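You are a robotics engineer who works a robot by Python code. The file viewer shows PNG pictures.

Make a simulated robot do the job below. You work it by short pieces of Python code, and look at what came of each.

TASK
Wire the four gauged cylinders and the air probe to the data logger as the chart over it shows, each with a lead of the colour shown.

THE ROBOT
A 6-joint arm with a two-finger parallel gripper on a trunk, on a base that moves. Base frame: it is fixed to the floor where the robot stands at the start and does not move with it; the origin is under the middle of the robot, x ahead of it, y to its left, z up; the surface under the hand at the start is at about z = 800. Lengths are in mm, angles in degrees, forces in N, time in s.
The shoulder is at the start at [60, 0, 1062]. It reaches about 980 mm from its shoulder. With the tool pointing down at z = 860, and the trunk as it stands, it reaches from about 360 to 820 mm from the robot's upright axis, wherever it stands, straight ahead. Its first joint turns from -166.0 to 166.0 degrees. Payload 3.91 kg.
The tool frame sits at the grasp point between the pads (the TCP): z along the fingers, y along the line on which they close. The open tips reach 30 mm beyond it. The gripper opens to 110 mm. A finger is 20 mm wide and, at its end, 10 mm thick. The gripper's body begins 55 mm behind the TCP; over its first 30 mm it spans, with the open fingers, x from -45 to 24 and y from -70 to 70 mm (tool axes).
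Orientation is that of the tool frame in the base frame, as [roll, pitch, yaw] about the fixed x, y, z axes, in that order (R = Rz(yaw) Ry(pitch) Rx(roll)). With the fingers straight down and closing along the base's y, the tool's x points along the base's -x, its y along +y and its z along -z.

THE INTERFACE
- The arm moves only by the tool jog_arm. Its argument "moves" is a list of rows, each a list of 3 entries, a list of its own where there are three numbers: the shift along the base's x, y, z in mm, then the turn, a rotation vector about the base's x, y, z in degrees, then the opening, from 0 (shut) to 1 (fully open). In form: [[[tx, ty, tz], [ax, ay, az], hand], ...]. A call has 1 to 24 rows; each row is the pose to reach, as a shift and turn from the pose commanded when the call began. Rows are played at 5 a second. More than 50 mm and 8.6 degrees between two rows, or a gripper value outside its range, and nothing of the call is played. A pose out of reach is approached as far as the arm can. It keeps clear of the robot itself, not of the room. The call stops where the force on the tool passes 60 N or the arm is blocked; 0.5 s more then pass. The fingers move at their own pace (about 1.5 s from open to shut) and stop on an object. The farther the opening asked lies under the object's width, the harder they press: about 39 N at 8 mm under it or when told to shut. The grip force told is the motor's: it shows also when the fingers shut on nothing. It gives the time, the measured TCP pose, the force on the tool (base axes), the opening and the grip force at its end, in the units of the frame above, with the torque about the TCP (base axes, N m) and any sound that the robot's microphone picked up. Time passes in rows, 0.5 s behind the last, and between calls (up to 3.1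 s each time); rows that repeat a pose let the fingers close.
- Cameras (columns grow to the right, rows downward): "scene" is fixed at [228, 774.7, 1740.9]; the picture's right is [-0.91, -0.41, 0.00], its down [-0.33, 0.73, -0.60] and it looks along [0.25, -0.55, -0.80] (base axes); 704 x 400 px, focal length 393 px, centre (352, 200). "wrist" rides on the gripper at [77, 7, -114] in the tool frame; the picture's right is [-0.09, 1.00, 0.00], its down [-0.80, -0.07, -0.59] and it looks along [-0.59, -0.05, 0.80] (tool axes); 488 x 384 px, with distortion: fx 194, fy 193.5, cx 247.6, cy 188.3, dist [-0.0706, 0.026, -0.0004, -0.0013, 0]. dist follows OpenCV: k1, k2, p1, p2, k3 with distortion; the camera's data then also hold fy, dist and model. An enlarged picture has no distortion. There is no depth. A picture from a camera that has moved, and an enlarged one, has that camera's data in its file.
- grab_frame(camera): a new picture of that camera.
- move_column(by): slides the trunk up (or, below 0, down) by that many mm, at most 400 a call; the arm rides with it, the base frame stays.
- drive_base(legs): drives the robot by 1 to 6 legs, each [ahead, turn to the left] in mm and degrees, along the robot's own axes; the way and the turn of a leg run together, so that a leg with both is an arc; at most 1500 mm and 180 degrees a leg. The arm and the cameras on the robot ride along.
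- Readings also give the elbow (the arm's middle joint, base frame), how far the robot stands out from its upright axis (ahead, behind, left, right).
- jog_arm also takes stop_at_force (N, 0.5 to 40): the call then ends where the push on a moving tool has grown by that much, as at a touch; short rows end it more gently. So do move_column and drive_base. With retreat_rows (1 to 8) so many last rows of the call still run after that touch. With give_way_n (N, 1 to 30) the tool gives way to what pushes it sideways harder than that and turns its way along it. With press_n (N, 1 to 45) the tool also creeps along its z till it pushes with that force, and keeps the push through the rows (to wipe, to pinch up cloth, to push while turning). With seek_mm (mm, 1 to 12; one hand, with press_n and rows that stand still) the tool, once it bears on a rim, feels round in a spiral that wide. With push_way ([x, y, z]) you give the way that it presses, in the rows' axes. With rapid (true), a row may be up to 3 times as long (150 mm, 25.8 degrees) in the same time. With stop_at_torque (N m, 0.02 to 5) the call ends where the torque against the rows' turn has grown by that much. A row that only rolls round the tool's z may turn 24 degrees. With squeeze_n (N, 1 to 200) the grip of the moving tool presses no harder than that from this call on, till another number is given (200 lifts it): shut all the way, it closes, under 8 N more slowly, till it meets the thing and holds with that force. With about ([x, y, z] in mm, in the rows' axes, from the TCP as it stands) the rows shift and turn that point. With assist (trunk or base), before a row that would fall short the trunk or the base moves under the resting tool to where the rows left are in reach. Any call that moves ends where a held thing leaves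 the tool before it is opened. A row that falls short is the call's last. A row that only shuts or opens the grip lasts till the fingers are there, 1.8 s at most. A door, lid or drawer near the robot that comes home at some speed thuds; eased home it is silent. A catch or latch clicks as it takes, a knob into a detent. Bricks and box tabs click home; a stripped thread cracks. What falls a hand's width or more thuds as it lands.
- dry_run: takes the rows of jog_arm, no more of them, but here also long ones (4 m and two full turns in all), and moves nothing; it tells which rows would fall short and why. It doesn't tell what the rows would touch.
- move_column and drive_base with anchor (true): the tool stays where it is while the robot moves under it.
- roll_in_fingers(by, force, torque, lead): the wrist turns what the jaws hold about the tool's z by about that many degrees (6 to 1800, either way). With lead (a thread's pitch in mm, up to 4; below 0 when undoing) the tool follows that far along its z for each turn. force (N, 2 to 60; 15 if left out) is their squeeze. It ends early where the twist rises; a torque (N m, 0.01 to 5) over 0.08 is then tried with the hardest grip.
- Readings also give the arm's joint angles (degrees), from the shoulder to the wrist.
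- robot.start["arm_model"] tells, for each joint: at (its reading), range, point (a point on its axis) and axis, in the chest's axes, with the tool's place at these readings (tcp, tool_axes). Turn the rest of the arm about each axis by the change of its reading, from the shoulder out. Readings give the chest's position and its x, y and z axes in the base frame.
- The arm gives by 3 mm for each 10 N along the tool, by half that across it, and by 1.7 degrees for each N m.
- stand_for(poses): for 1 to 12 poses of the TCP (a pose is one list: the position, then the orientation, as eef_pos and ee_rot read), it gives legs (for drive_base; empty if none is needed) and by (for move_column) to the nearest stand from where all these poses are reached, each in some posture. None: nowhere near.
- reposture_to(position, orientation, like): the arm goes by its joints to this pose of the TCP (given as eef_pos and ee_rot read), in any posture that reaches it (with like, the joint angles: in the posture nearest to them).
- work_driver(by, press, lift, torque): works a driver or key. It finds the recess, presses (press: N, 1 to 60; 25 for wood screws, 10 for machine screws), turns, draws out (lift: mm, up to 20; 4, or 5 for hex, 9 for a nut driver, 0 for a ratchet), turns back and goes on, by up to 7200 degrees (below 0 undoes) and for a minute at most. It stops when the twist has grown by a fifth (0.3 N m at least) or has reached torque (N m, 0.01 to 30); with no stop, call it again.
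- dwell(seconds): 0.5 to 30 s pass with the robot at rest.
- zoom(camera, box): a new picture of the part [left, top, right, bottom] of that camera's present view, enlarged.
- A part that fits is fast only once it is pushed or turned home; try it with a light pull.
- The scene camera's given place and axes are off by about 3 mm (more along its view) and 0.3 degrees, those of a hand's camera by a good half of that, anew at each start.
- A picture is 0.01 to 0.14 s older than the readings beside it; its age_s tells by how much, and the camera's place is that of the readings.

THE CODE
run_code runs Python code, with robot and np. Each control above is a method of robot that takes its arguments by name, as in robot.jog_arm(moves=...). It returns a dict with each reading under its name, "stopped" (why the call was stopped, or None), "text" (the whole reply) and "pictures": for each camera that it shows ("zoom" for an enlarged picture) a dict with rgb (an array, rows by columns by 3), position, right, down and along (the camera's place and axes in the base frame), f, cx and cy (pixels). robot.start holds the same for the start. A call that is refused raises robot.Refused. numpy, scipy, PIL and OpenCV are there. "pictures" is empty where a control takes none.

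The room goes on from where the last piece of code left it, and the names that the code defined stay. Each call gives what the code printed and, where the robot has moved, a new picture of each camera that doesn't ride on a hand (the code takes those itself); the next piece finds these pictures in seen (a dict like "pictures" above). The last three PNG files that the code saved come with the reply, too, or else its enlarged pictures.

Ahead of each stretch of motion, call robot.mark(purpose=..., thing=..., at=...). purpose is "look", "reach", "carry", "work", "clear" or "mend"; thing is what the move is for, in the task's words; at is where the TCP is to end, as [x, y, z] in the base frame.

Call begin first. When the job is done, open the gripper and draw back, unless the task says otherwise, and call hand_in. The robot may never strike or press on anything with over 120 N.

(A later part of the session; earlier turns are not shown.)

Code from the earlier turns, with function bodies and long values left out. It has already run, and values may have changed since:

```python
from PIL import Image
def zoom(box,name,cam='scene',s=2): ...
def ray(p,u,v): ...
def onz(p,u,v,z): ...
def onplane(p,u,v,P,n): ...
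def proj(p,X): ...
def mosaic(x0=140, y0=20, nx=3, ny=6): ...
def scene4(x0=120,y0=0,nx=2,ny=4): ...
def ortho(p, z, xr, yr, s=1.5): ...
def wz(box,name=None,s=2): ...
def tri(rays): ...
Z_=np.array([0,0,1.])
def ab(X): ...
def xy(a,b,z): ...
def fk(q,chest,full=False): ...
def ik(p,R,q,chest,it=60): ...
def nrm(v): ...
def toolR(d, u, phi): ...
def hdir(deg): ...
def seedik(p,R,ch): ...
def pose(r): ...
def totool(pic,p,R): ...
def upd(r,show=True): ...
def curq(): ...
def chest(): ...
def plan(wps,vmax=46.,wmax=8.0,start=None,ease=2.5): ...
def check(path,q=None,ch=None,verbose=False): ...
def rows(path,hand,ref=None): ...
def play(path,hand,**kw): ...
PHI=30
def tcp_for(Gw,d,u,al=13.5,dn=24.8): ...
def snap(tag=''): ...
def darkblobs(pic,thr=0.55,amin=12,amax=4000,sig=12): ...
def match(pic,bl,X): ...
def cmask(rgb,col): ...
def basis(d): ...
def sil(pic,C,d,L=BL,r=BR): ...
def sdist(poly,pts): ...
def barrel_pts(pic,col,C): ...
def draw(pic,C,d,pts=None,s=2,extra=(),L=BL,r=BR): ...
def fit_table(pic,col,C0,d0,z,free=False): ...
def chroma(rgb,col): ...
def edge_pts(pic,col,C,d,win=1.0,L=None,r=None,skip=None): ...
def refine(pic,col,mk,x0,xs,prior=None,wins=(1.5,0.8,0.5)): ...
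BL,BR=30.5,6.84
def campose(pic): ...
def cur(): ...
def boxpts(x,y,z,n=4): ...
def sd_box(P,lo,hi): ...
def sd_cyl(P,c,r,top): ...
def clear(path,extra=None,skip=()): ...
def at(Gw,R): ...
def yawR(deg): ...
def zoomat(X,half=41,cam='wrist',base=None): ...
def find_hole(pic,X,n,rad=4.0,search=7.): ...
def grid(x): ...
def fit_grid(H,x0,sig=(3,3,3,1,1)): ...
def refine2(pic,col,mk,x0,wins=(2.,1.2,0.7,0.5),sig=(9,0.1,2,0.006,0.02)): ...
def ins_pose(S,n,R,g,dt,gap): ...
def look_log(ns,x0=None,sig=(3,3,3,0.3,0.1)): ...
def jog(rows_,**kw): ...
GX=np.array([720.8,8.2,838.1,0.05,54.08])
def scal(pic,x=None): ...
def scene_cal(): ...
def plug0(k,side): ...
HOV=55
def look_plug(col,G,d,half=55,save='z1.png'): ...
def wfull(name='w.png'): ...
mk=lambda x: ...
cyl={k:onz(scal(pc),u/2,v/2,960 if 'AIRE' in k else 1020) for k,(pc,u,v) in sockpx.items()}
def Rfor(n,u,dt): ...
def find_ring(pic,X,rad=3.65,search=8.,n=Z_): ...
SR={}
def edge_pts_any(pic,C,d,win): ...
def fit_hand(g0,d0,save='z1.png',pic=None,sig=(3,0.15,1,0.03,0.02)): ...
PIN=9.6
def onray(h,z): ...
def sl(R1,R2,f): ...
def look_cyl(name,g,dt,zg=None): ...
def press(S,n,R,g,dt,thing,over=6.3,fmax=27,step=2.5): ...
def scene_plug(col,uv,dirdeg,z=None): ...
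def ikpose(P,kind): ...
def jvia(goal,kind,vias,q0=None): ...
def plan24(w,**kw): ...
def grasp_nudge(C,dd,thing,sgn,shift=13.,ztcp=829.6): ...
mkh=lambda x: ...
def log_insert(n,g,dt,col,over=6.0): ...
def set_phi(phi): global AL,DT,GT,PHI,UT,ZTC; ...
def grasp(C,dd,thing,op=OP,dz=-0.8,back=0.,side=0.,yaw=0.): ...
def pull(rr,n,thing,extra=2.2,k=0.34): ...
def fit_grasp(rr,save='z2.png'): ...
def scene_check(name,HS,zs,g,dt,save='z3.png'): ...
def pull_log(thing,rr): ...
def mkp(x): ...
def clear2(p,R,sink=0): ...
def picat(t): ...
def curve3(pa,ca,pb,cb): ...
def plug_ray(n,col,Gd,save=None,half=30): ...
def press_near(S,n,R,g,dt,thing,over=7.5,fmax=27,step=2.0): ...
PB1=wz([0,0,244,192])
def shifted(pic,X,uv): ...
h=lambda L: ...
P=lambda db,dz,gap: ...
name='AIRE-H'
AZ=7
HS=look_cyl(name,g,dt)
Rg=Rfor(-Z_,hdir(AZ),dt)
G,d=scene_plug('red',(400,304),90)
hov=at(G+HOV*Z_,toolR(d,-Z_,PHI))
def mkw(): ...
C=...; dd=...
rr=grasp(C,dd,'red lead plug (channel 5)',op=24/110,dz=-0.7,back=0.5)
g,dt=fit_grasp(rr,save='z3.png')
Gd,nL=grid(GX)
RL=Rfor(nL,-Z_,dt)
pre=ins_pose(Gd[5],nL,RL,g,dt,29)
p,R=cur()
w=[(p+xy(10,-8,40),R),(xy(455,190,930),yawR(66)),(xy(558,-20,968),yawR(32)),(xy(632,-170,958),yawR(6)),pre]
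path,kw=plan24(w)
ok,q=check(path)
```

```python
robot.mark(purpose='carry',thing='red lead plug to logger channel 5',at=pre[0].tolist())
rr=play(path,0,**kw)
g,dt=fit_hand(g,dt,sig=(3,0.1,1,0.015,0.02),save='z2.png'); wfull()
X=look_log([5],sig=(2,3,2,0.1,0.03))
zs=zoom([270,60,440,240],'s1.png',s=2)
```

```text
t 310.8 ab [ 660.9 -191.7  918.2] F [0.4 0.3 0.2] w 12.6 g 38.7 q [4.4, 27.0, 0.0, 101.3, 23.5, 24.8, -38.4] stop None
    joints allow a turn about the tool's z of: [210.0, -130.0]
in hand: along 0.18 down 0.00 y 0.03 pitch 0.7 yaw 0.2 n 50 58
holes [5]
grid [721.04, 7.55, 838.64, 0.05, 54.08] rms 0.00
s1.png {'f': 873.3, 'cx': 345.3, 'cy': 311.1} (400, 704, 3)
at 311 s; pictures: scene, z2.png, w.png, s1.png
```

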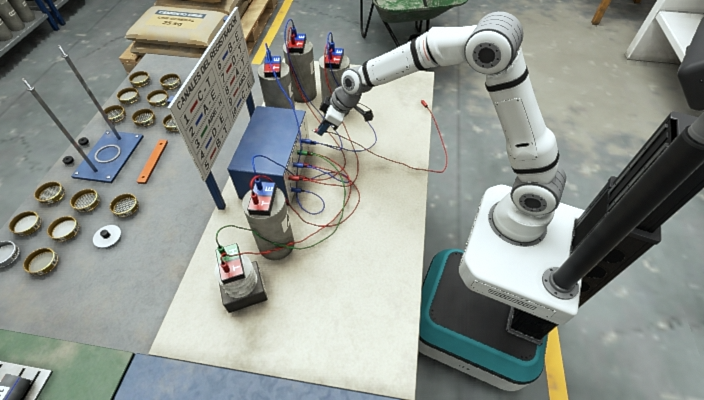

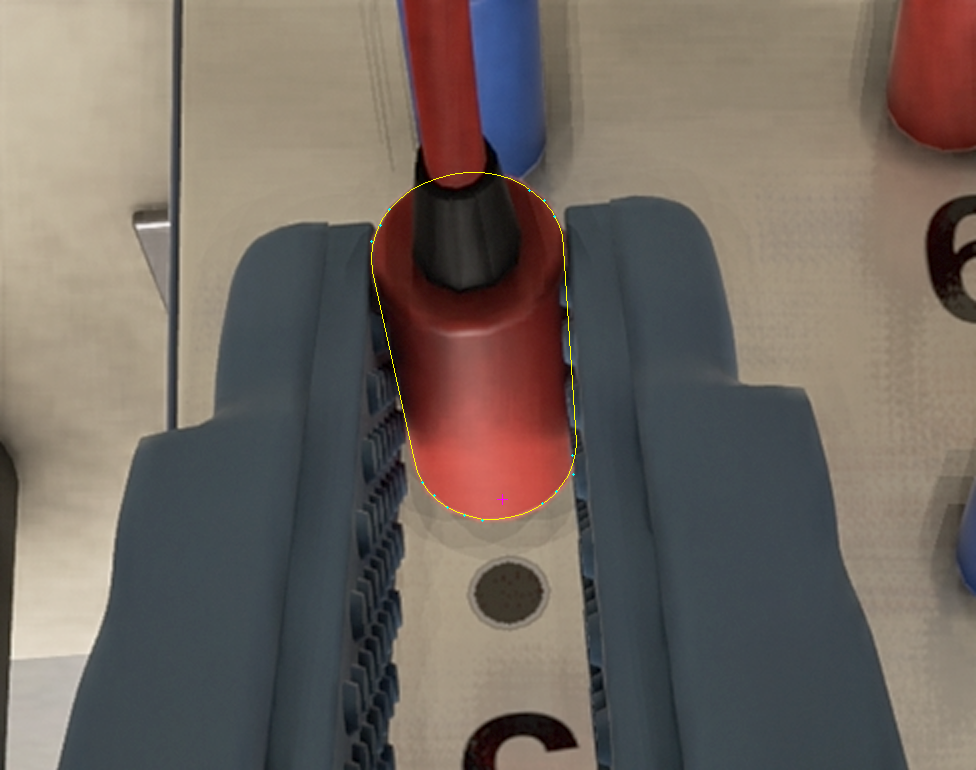

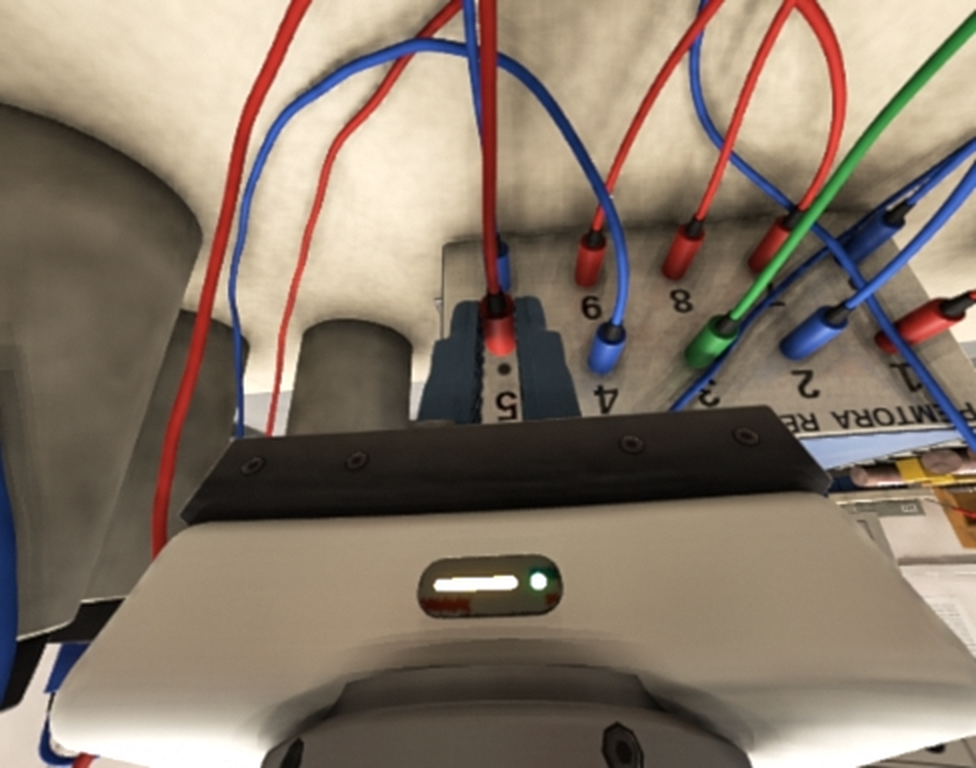

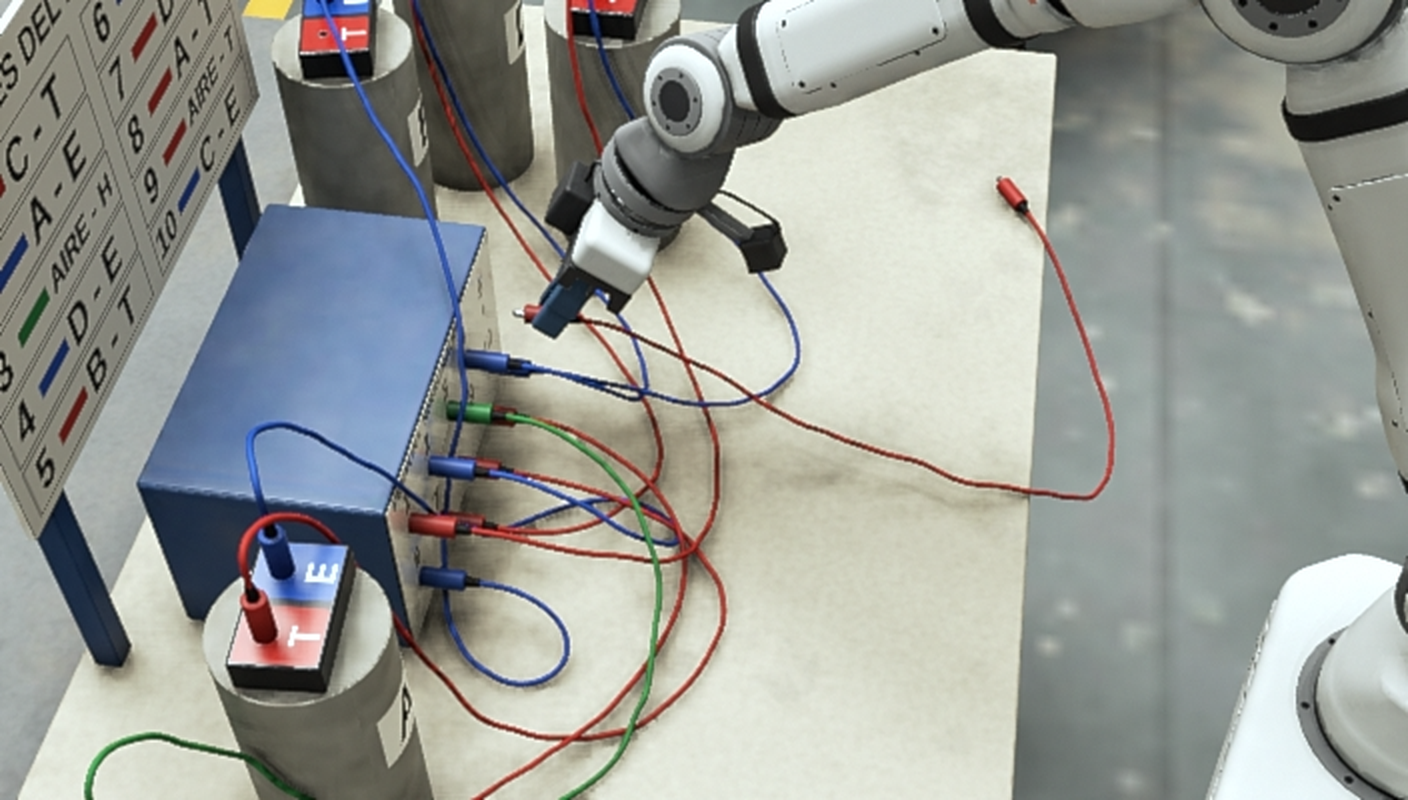

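```python
G0,d0=scene_plug('red',(424,104),-60)
Gd,nL=grid(X); RL=Rfor(nL,-Z_,dt)
rr=press(Gd[5],nL,RL,g,dt,'red lead plug into logger channel 5',over=7.5,step=2.0)
if rr['snap']:
    back=0.2*(-np.array(rr['contact_force'])@nL)+5.8
    robot.mark(purpose='work',thing='light pull on red plug in channel 5',at=cur()[0].tolist())
    r2=jog([(-0.6*back*nL,0),(-back*nL,0)]); print('pull',np.array(r2['contact_force'])@nL)
G,d=scene_plug('red',(424,104),-60)
zs=zoom([380,80,470,190],'s1.png',s=2)
```

```text
scene plug [ 351.9 -484.   807.3] dir -58 e 0.46
gap 30.2 lat [ 0.  -0.5 -0.9] turn [ 0.2 -0.7 -0.1]
t 314.2 ab [ 691.2 -192.2  915.7] F [-21.1  -6.2   0. ] w 12.6 g 39.3 q [3.1, 31.0, 0.0, 94.8, 19.4, 26.9, -32.9] stop None
    joints allow a turn about the tool's z of: [200.0, -140.0] | heard: snap
at [ 1.4  1.3 -0.4] snap True k 0.29
t 314.9 ab [ 690.8 -192.1  915.2] F [-0.9 -4.   0.4] w 12.6 g 38.8 q [3.2, 30.3, 0.0, 96.0, 21.3, 25.4, -34.8] stop None
    joints allow a turn about the tool's z of: [200.0, -130.0]
pull -0.8786189013643806
scene plug [ 352.9 -483.4  807.3] dir -58 e 0.35
s1.png {'f': 1429.1, 'cx': 86.5, 'cy': 436.4} (400, 704, 3)
at 315 s; pictures: scene, s1.png
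```

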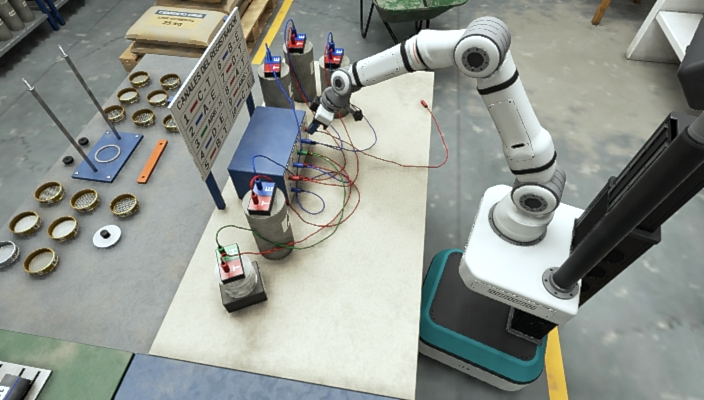

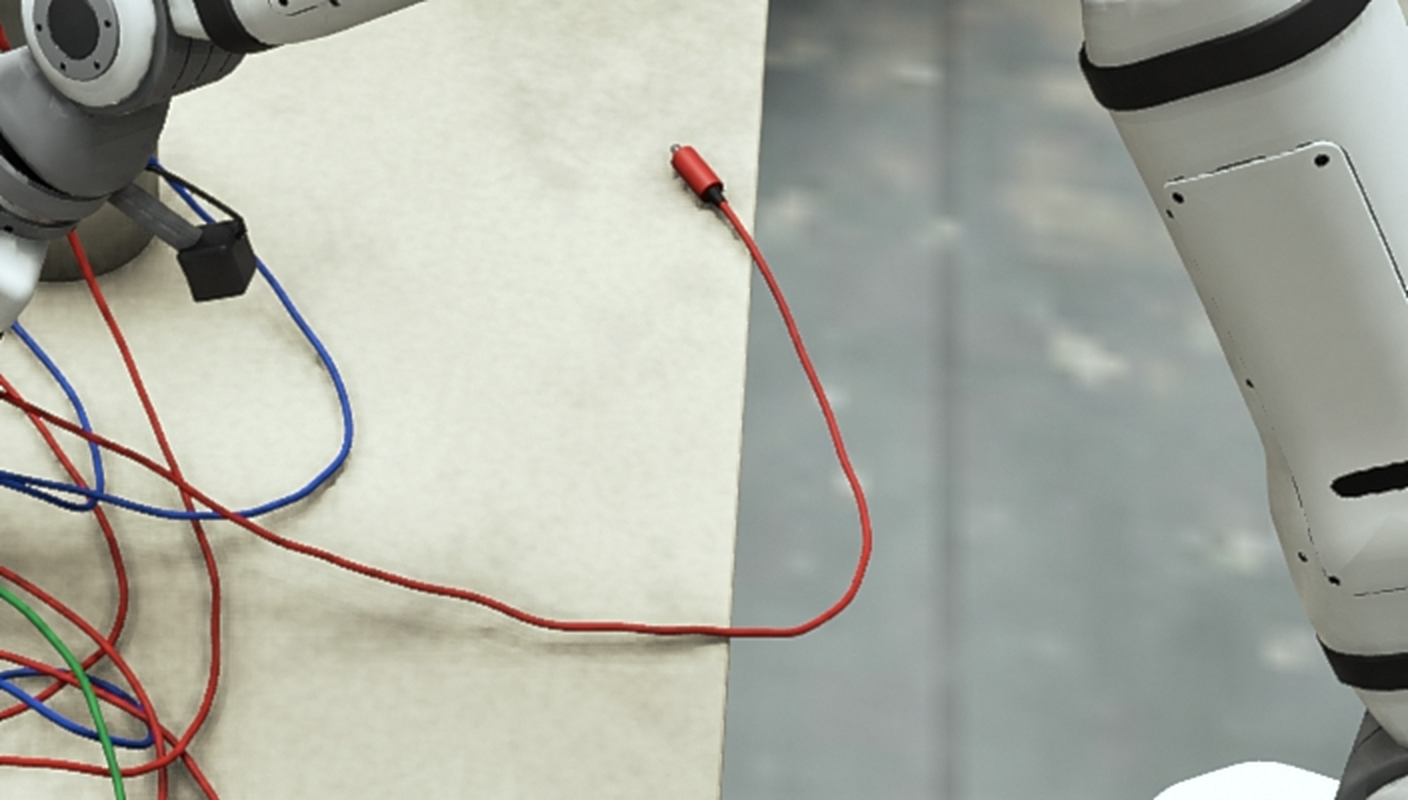

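```python
robot.mark(purpose='work',thing='light pull on red plug in channel 5',at=cur()[0].tolist())
p0=cur()[0]; r2=jog([(-2.2*nL,0)]); Fp=np.array(r2['contact_force'])@nL; print('pull',Fp,ab(cur()[0]-p0))
hov=at(G+HOV*Z_,toolR(d,-Z_,PHI))
p,R=cur()
w=[(p+xy(-24,0,48),R),(xy(565,-215,1000),yawR(-12)),(xy(445,-335,975),yawR(-38)),(hov[0]+xy(14,30,32),yawR(-54)),hov]
path,kw=plan24(w); ok,q=check(path); clear(path[2:]); print(ab(hov[0]),kw)
if ok and Fp>2:
    robot.mark(purpose='clear',thing='red plug in channel 5',at=w[0][0].tolist())
    jog([((0,0,0),24/110)])
    robot.mark(purpose='reach',thing='red lead plug (for B-T)',at=hov[0].tolist())
    path,kw=plan24(w); rr=play(path,24/110,**kw)
    C,dd=look_plug('red',G,d); wfull()
    zs=zoom([250,20,470,190],'s1.png',s=2)
```

```text
t 315.2 ab [ 690.7 -192.3  915.9] F [ 4.7 -4.5 -0.7] w 12.6 g 39.0 q [3.3, 30.2, 0.0, 96.3, 21.8, 25.0, -35.4] stop None
    joints allow a turn about the tool's z of: [210.0, -130.0]
pull 4.691558030524803 [-0.4  0.8  0.5]
wmax 8.0
rows 14 qmin [  3.3   6.1  96.3   0.2  10.7 -35.4] qmax [ 42.9  30.2 122.3  21.8  29.8  -0.2] max step [4.8 5.9 5.5 3.5 2.9 5.9] err 0.0
clear [(63, ('fing', 'logger'), 0), (117, ('body', 'C'), 0), (122, ('body', 'table'), 11), (123, ('cam', 'table'), 11), (134, ('body', 'logger'), 0)]
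[ 345.7 -471.9  886.8] {}
t 316.6 ab [ 690.6 -192.5  917.4] F [0.1 0.5 0.5] w 23.5 g 0.0 q [3.2, 30.2, 0.0, 96.3, 21.6, 25.1, -35.2] stop None
    mean force: [0.23, -0.16, -0.3] | joints allow a turn about the tool's z of: [210.0, -130.0]
wmax 8.0
t 319.8 ab [ 345.1 -473.   885.2] F [-0.3 -0.   1.8] w 23.5 g 0.1 q [42.9, 19.3, 0.0, 120.0, 2.4, 11.0, -2.9] stop None
    joints allow a turn about the tool's z of: [170.0, -170.0]
plug [ 355.8 -480.3  807.3] moved [2.9 3.1 0. ] dir -57.0 e 0.069 141
s1.png {'f': 924.7, 'cx': 333.2, 'cy': 423.5} (400, 704, 3)
at 320 s; pictures: scene, z1.png, w.png, s1.png
```

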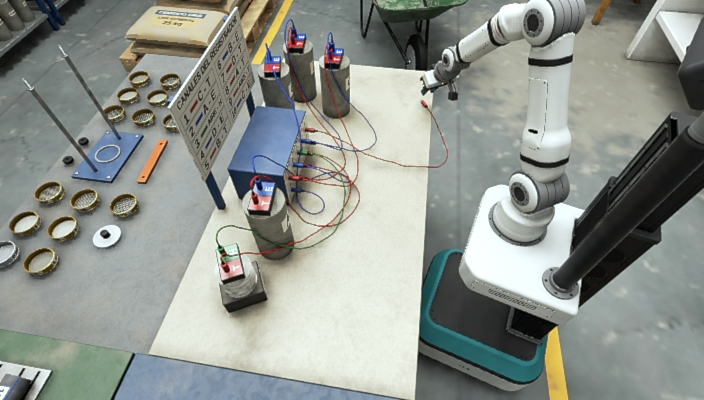

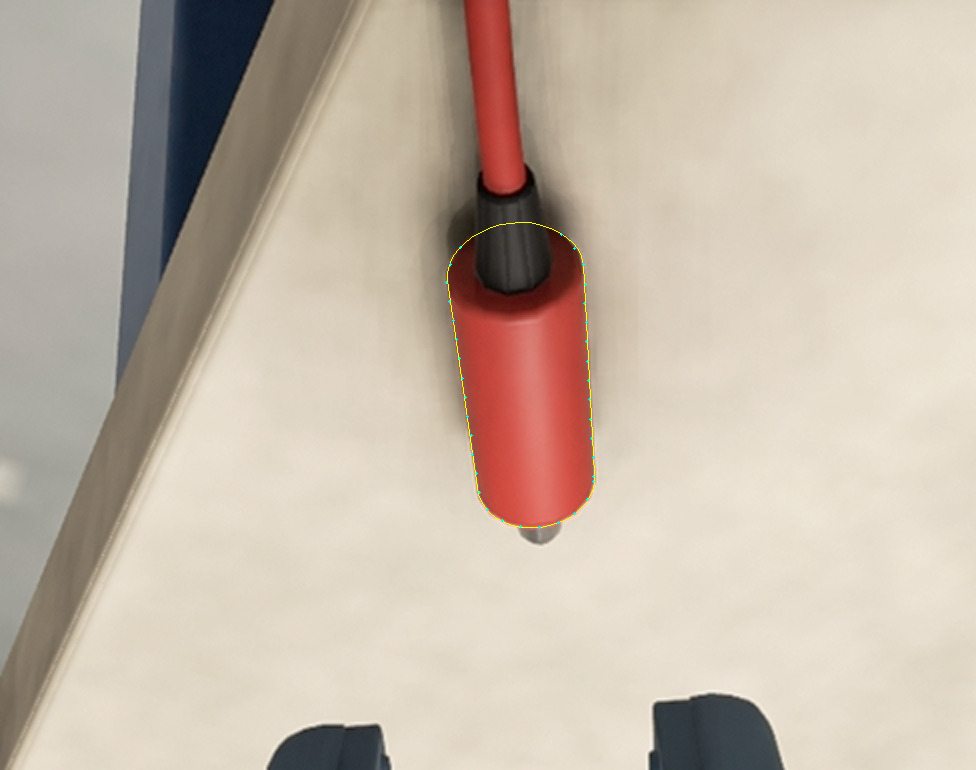

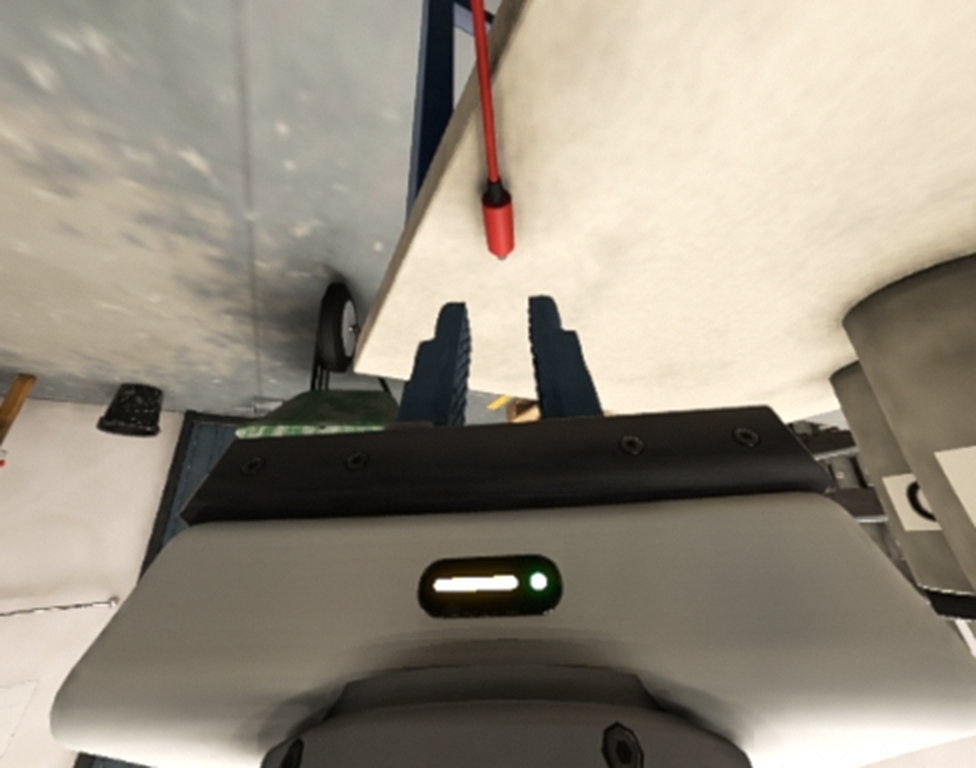

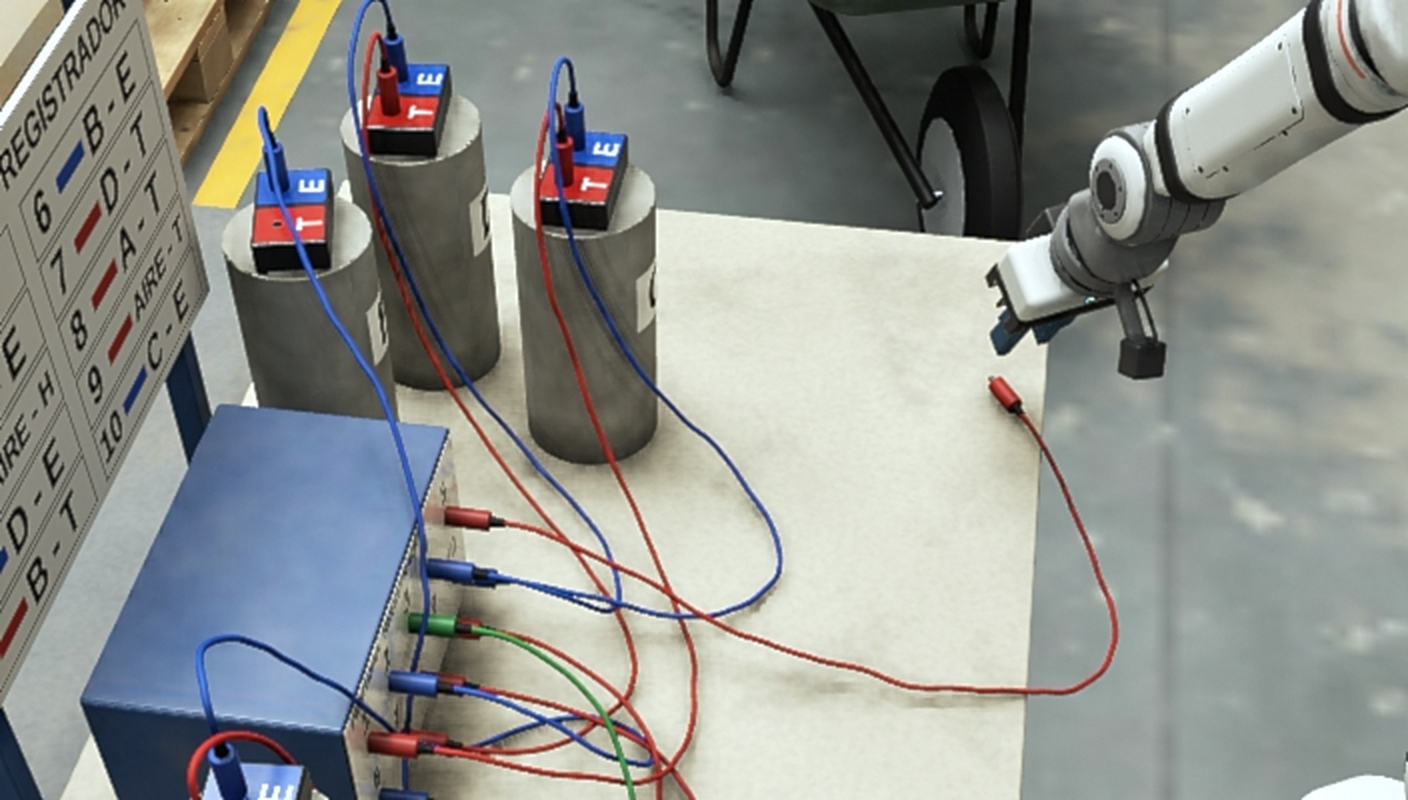

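```python
Rr=toolR(dd,-Z_,PHI); pt=C-(AL+0.8)*dd; pt[2]=ZTC-0.7
p,R=cur(); pth=plan([(pt+22*Z_,Rr),(pt,Rr)],vmax=22,ease=2); ok,qg=check(pth,verbose=True)
Image.fromarray(PB1['rgb']).resize((976,770),Image.LANCZOS).save('a1.png')
ZB=scal(zoom([245,35,335,115],'s1.png',s=2)); print({k:ab(v) for k,v in cyl.items() if k[0]=='B'})
```

```text
[ 347.1 -470.3  878.5] [ 42.7  20.  120.5   2.1   9.7  -2.5] 0.0
[ 347.8 -468.8  864. ] [ 42.6  21.5 121.3   2.6   7.3  -3.1] 0.0
[ 348.  -468.3  847.8] [ 42.5  23.3 121.9   3.8   4.9  -4.4] 0.0
[ 348.  -468.3  834.8] [ 42.5  24.8 122.2   6.1   3.   -6.7] 0.0
[ 348.  -468.3  829.9] [ 42.5  25.4 122.3   8.    2.3  -8.5] 0.0
rows 5 qmin [ 42.5  19.3 120.    2.1   2.3  -8.5] qmax [ 42.9  25.4 122.3   8.   11.   -2.5] max step [0.2 1.8 0.8 2.3 2.4 2.3] err 0.0
s1.png {'f': 1965.0, 'cx': 662.0, 'cy': 825.0} (400, 704, 3)
{'B-E': array([ 861.1, -351.5, 1021.5]), 'B-T': array([ 850.8, -310.5, 1021.5])}
at 320 s; pictures: a1.png, s1.png
```

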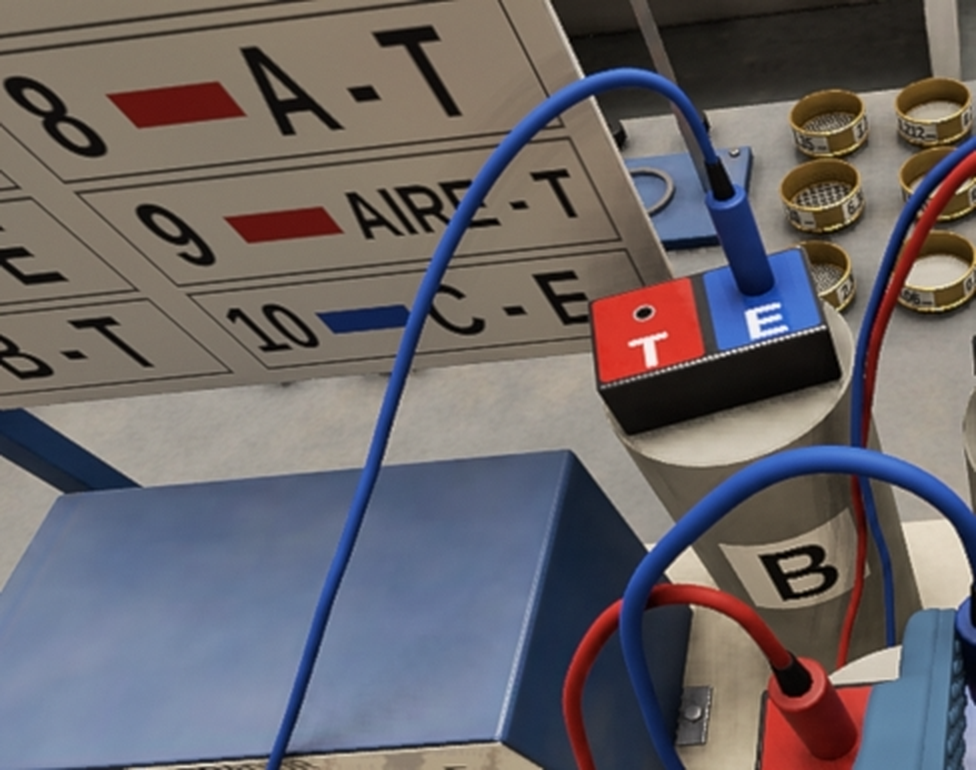

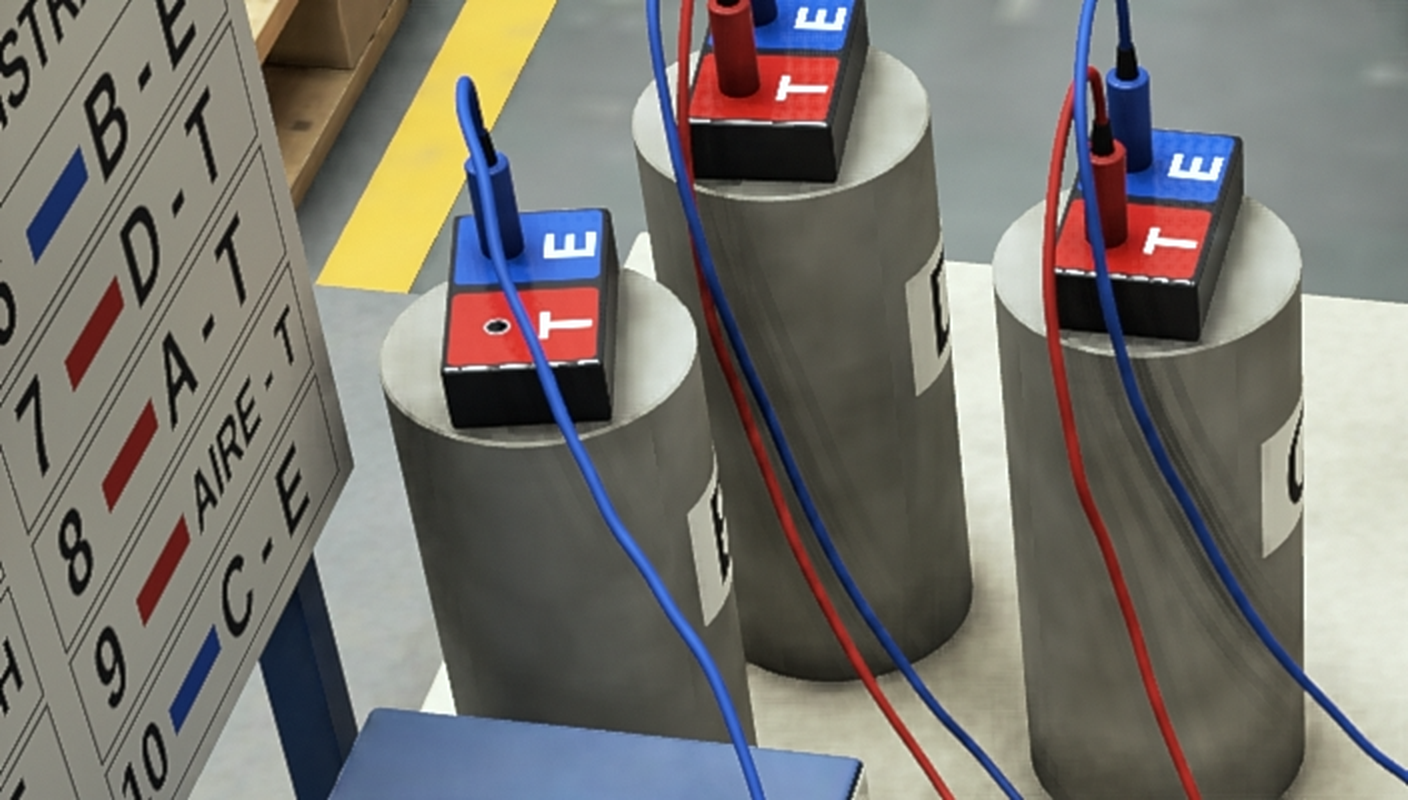

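```python
Sb=onray({'ray':SR['B-T']},1023.0); print(ab(Sb))
Pb=shifted(PB1,Sb,h([(643,313)])[0]); Zb=shifted(ZB,Sb,h([(497,326)])[0])
ca=h([(670,90),(625,77),(580,90),(540,120),(500,160),(465,215),(430,285),(400,375),(370,480),(330,595),(295,710)])
cs=h([(465,82),(464,105),(472,140),(482,180),(492,230),(505,280),(530,340),(560,410),(610,515),(660,590),(705,660),(735,730),(757,798)])
ob=curve3(Pb,ca,Zb,cs)
```

```text
[ 850.  -308.4 1023. ]
shift [ 3.3 -3.5]
shift [ 0.4 -0.1]
(334.75, 44.75) [ 860.8 -345.5 1081.7] [0.2, 0.2] 0
(312.25, 38.25) [ 856.7 -335.7 1087.7] [0.0, 0.0] 0
(289.75, 44.75) [ 853.  -323.  1087.6] [0.1, 0.1] 26
(269.75, 59.75) [ 847.2 -310.3 1084.4] [0.1, 0.1] 51
(249.75, 79.75) [ 840.6 -296.  1078.9] [0.0, 0.0] 79
(232.25, 107.25) [ 833.4 -280.2 1069.7] [0.1, 0.1] 109
(214.75, 142.25) [ 822.2 -262.5 1057.4] [0.1, 0.1] 143
(199.75, 187.25) [ 806.6 -242.5 1039.9] [0.2, 0.2] 177
(184.75, 239.75) [ 785.3 -219.7 1018.1] [0.1, 0.1] 207
(164.75, 297.25) [ 756.4 -193.5  995.2] [0.0, 0.0] 252
(147.25, 354.75) [ 731.7 -164.3  970.4] [5.9, 5.9] 299
at 320 s; pictures: none, as the robot has not moved
```

```python
rr=grasp(C,dd,'red lead plug (for B-T)',op=24/110,dz=-0.7,back=1.0)
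g,dt=fit_grasp(rr,save='z3.png')
name='B-T'; AZ=-8; Rg=Rfor(-Z_,hdir(AZ),dt); S0=onray({'ray':SR[name]},1022.5); pre=ins_pose(S0,-Z_,Rg,g,dt,25)
p,R=cur(); print(ikpose(pre,'cR'))
w=[(p+xy(6,4,45),R)]+jvia(pre,'cR',[(xy(425,-410,975),0.28),(xy(560,-305,1112),0.62),(xy(700,-287,1120),0.88),(pre[0]+xy(-42,6,6),0.99)])
path,kw=plan24(w); ok,q=check(path,verbose=True); clear(path[2:]+[ins_pose(S0,-Z_,Rg,g,dt,0)],extra=np.array([g+dt*(BL/2+PIN)])); print(ab(pre[0]),kw,ok)
for pp,RR in path[::2]: print('tip',ab(pp+RR@(g+dt*(BL/2+PIN))),ab(RR@dt).round(2))
print(robot.dry_run(moves=rows(path,np.zeros(len(path)),cur()))['text'])
```

```text
clear [(66, ('body', 'table'), 0), (66, ('cam', 'table'), 0), (98, ('box', 'table'), 0), (107, ('wrist', 'table'), 0), (231, ('body', 'C'), 0)]
t 321.9 ab [ 344.  -467.2  832.4] F [0.2 0.3 0.2] w 12.3 g 38.7 q [42.5, 24.7, 0.0, 122.8, 5.8, 2.7, -6.5] stop None
    joints allow a turn about the tool's z of: [200.0, -180.0]
grasp off [-2.1  3.3  1.4]
F 0.2 h 0.7 dn -0.61
in hand: along 4.21 down -0.12 y 0.01 pitch -0.1 yaw -0.2 n 49 54
[  9.1  39.1  65.7  41.6  21.2 131.9]
wmax 8.0
[ 346.7 -463.2  845.5] [ 42.3  23.1 122.6   1.6   4.6  -2. ] 0.0
[ 351.5 -460.   877. ] [ 41.5  19.6 121.5  -1.5   9.2   1.8] 0.0
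[ 366.2 -450.3  911.4] [ 39.7  15.9 120.4  -0.1  13.    7.5] 0.0
[ 378.4 -442.2  927.5] [ 38.4  14.2 120.3   3.   13.6  13.1] 0.0
[ 389.8 -434.5  939.4] [ 37.2  12.9 120.3   5.5  13.4  19.2] 0.0
[ 401.7 -426.4  950.7] [ 35.8  11.8 120.3   7.3  13.2  26.2] 0.0
[ 414.9 -417.2  963.7] [ 34.1  10.6 120.    8.1  13.3  34.4] 0.0
[ 431.3 -405.3  982.7] [ 32.1   9.1 118.8   8.   15.   43.7] 0.0
[ 449.3 -389.8 1006.8] [ 29.7   7.4 117.2   7.8  17.5  53.5] 0.0
[ 468.1 -372.5 1032.3] [ 27.    5.7 115.3   7.5  20.   63.4] 0.0
[ 487.6 -354.5 1057.4] [ 24.3   4.4 113.1   7.2  22.1  73.4] 0.0
[ 508.1 -336.9 1080.3] [ 21.6   3.7 110.9   6.7  23.5  83.4] 0.0
[ 529.7 -320.9 1099. ] [ 18.9   3.6 108.7   6.3  23.9  93.3] 0.0
[ 552.8 -307.9 1110.5] [ 16.4   4.4 106.8   5.9  22.9 102.7] 0.0
[ 577.4 -299.3 1114. ] [ 14.5   6.1 105.    6.7  20.8 110.6] 0.0
[ 602.2 -293.  1116.3] [ 13.2   8.3 102.7  10.   19.6 115.7] 0.0
[ 627.9 -288.6 1118. ] [ 12.2  10.8  99.7  15.1  18.8 118.8] 0.0
[ 655.  -286.3 1119.2] [ 11.5  13.8  96.2  21.4  18.5 120.6] 0.0
[ 684.4 -286.1 1119.9] [ 10.9  17.3  92.1  27.9  18.4 122.1] 0.0
[ 715.8 -288.7 1116.9] [ 10.5  21.4  87.3  34.8  18.4 123. ] 0.0
[ 747.5 -293.7 1101.9] [ 10.5  26.4  83.   44.8  18.3 120.7] 0.0
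[ 788.2 -300.2 1086.5] [ 10.   32.9  75.5  48.3  19.1 123.1] 0.0
[ 816.1 -304.2 1082.3] [  9.4  37.3  68.6  44.   20.5 129.2] 0.0
[ 826.7 -305.7 1081.2] [  9.1  39.1  65.7  41.6  21.2 131.9] 0.0
rows 24 qmin [ 9.1  3.6 65.7 -1.5  2.7 -6.5] qmax [ 42.5  39.1 122.8  48.3  23.9 131.9] max step [ 2.8  6.5  7.5 10.   4.6 10. ] err 0.0
clear [(-7, ('plug', 'B'), 22), (14, ('fing', 'B'), 22), (26, ('fing', 'chart'), 21), (35, ('plug', 'chart'), 22), (56, ('body', 'B'), 22)]
[ 826.7 -305.7 1081.2] {} True
tip [ 370.2 -499.5  821.5] [ 0.5 -0.8 -0. ]
tip [ 388.5 -487.7  888. ] [ 0.5 -0.9  0. ]
tip [ 408.3 -474.4  916.8] [ 0.3 -1.   0. ]
tip [ 429.3 -458.3  940.4] [ 0.1 -1.  -0. ]
tip [ 460.6 -430.1  980.5] [-0.1 -1.  -0.2]
tip [ 497.1 -392.5 1027.2] [-0.2 -0.9 -0.3]
tip [ 539.1 -355.5 1064.9] [-0.2 -0.8 -0.5]
tip [ 588.2 -329.7 1076.5] [-0.3 -0.7 -0.7]
tip [ 641.4 -312.6 1076.9] [-0.2 -0.6 -0.8]
tip [ 701.8 -302.2 1076.5] [-0.1 -0.3 -0.9]
tip [ 769.1 -301.2 1058.1] [-0.1 -0.1 -1. ]
tip [ 839.7 -307.7 1038.9] [-0. -0. -1.]
every row is in reach
at 322 s; pictures: scene, z3.png
```

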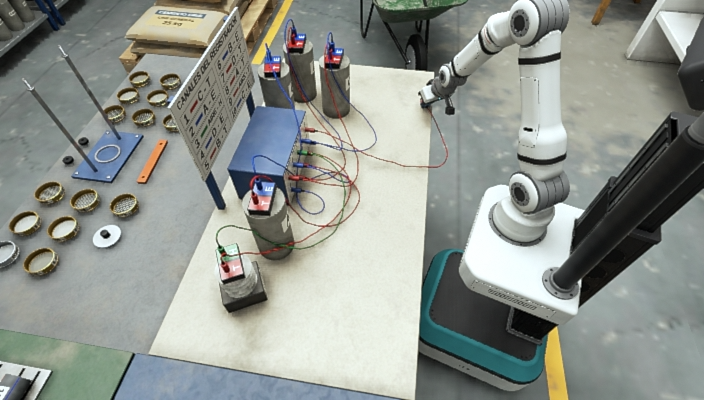

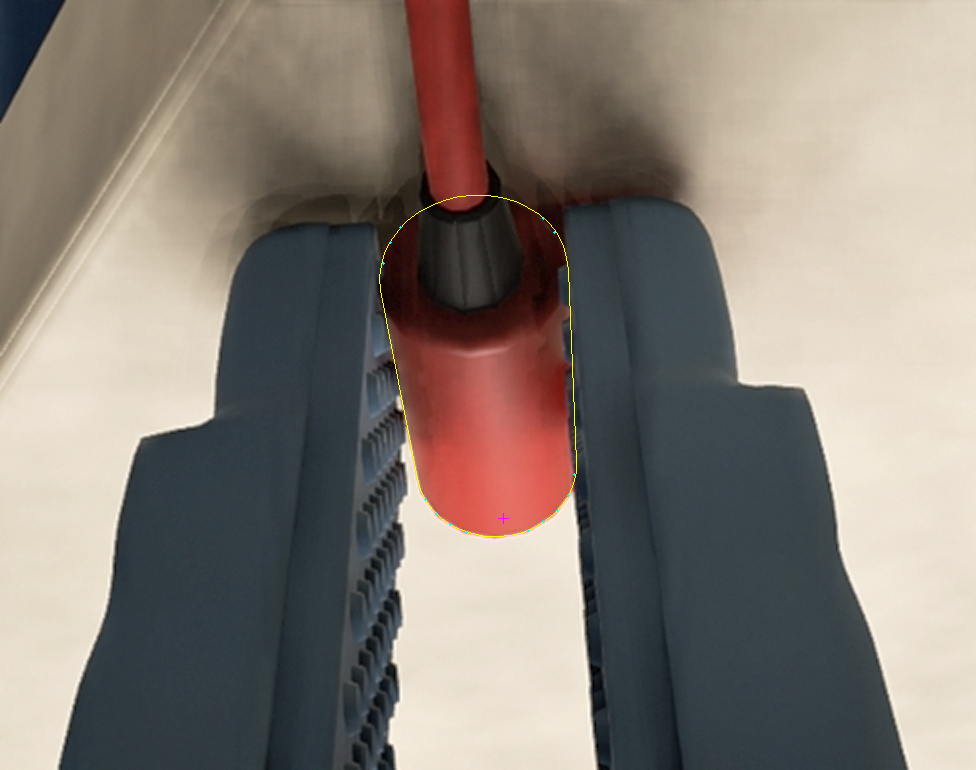

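```python
robot.mark(purpose='carry',thing='red lead plug to socket T of cylinder B',at=pre[0].tolist())
rr=play(path,0,**kw)
g,dt=fit_hand(g,dt,sig=(3,0.1,1,0.015,0.02),save='z2.png'); wfull()
HS=look_cyl(name,g,dt)
zs=zoom([245,20,375,150],'s1.png',s=2)
```

```text
t 327.3 ab [ 827.3 -310.  1081.8] F [ 0.2  1.1 -0.3] w 12.3 g 39.2 q [9.3, 39.3, 0.0, 65.1, 40.7, 21.9, 133.2] stop None
    joints allow a turn about the tool's z of: [40.0, -300.0]
in hand: along 0.10 down -0.00 y -0.00 pitch -0.1 yaw 0.9 n 49 54
B-E [ 868.3 -348.2 1021.5] r 3.65 inl 0 con 2 tri [ 862.  -346.9 1026.2] [3.2, 3.2]
B-T [ 851.6 -311.1 1021.5] r 3.57 inl 1.0 con 23 tri [ 851.4 -311.1 1021.2] [0.3, 0.3]
s1.png {'f': 1209.2, 'cx': 481.2, 'cy': 553.8} (400, 704, 3)
at 327 s; pictures: scene, z2.png, w.png, s1.png
```

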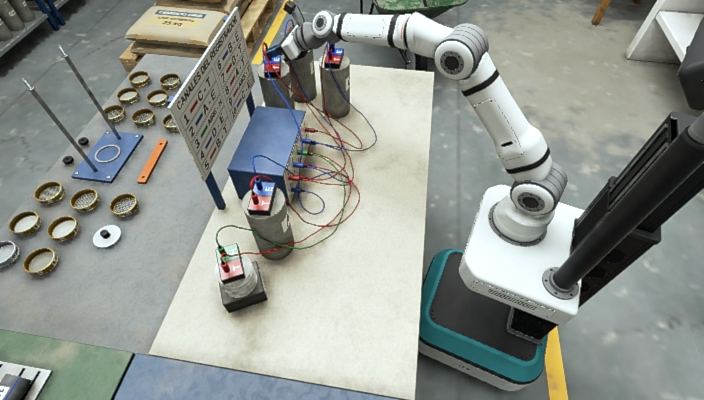

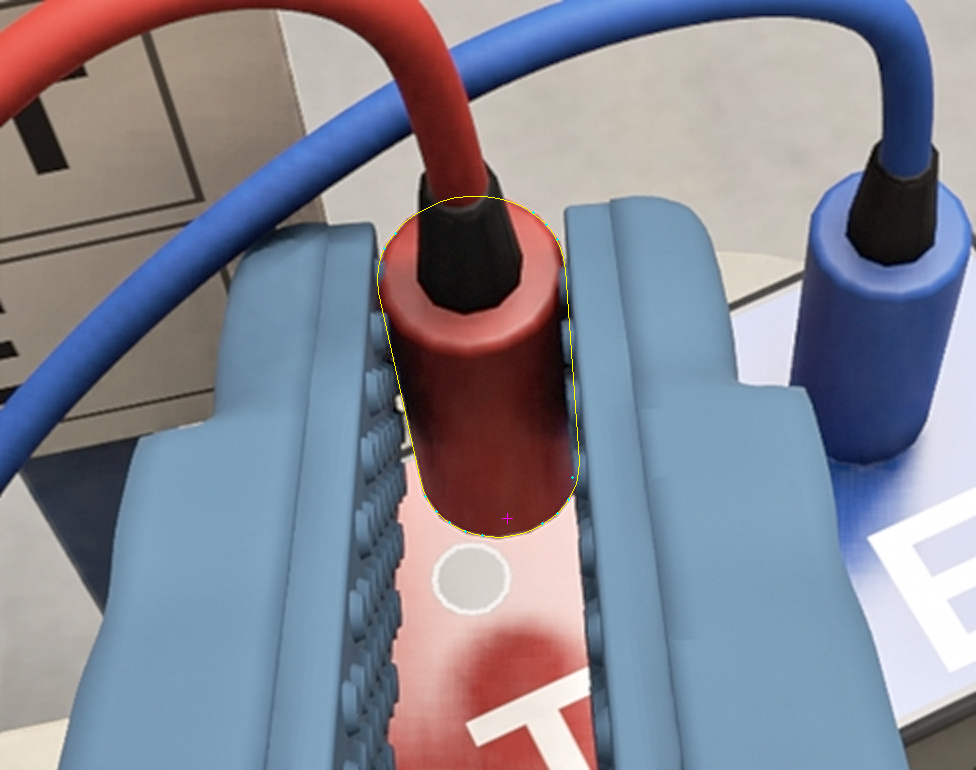

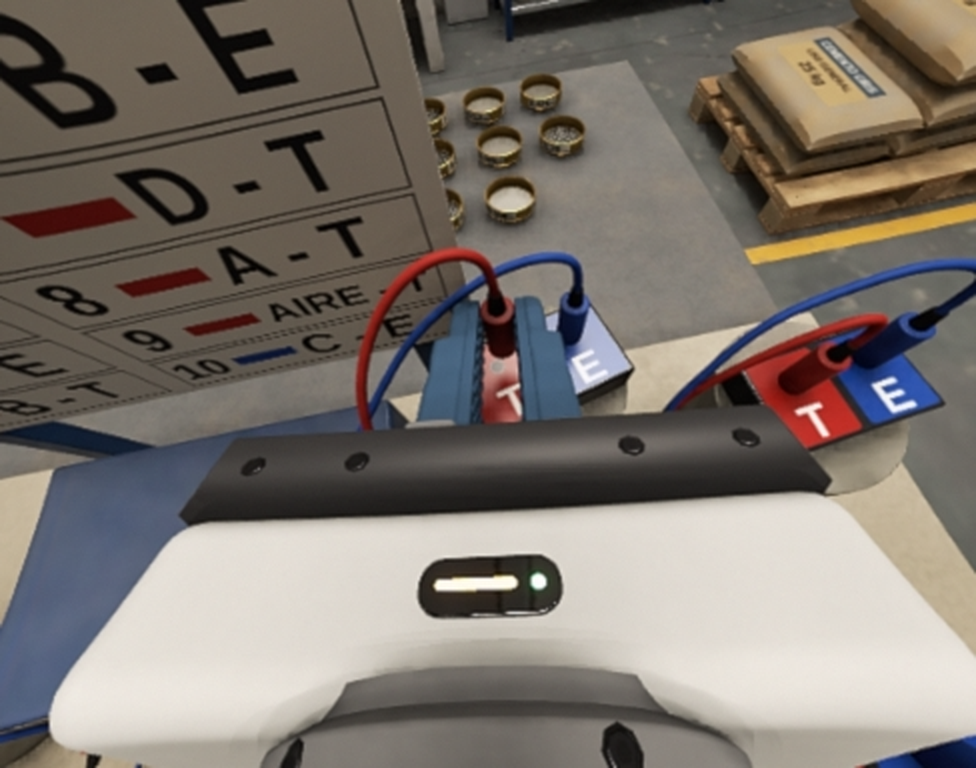

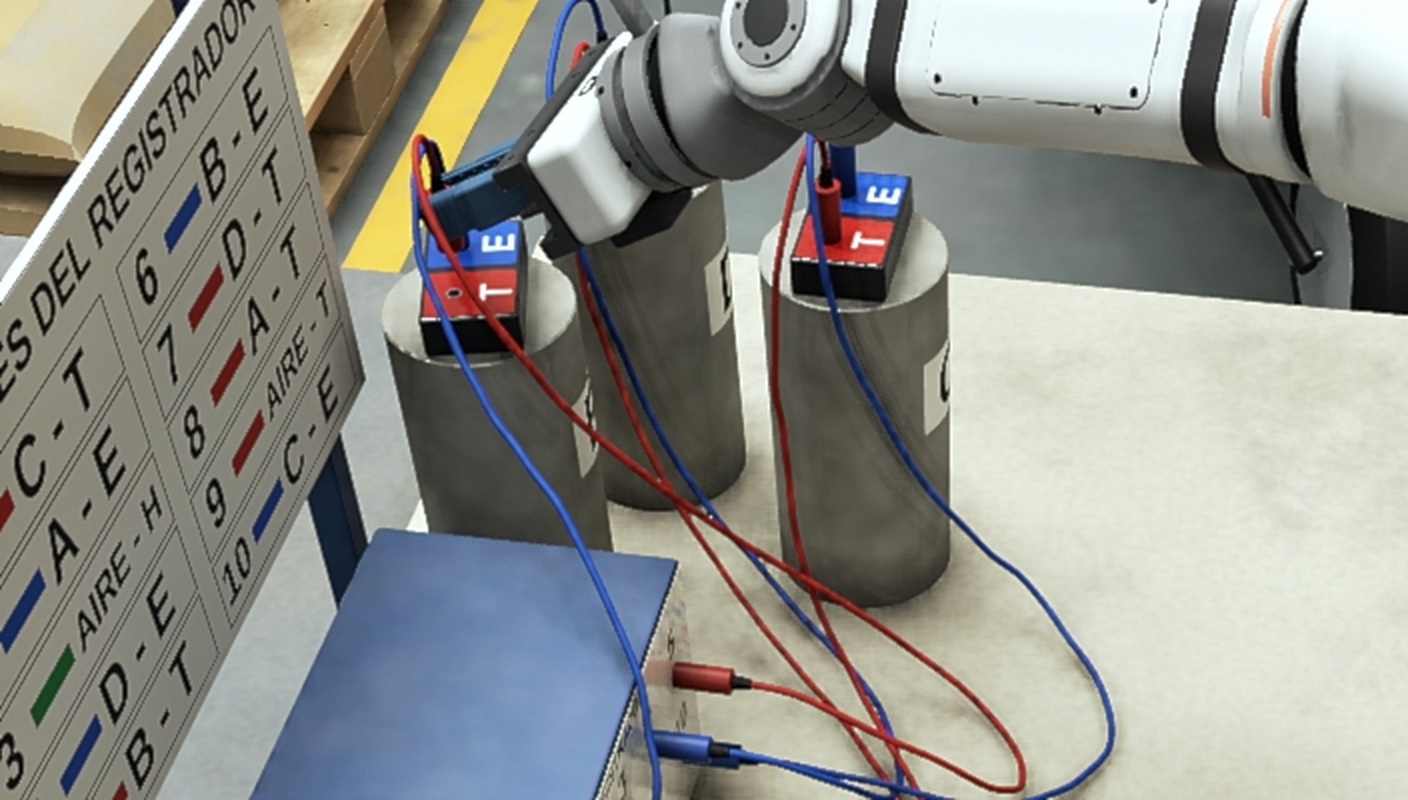

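```python
scene_check(name,HS,(1021.5,1023.5,1025.5),g,dt)
print(np.degrees(np.arcsin(dt[1])), dt)
```

```text
1021.5 pin-socket [-2.4 -4.  16. ]
1023.5 pin-socket [-1.5 -4.1 14. ]
1025.5 pin-socket [-0.5 -4.1 12. ]
0.6477983542551868 [-0.9  0.   0.5]
at 327 s; pictures: z3.png
```

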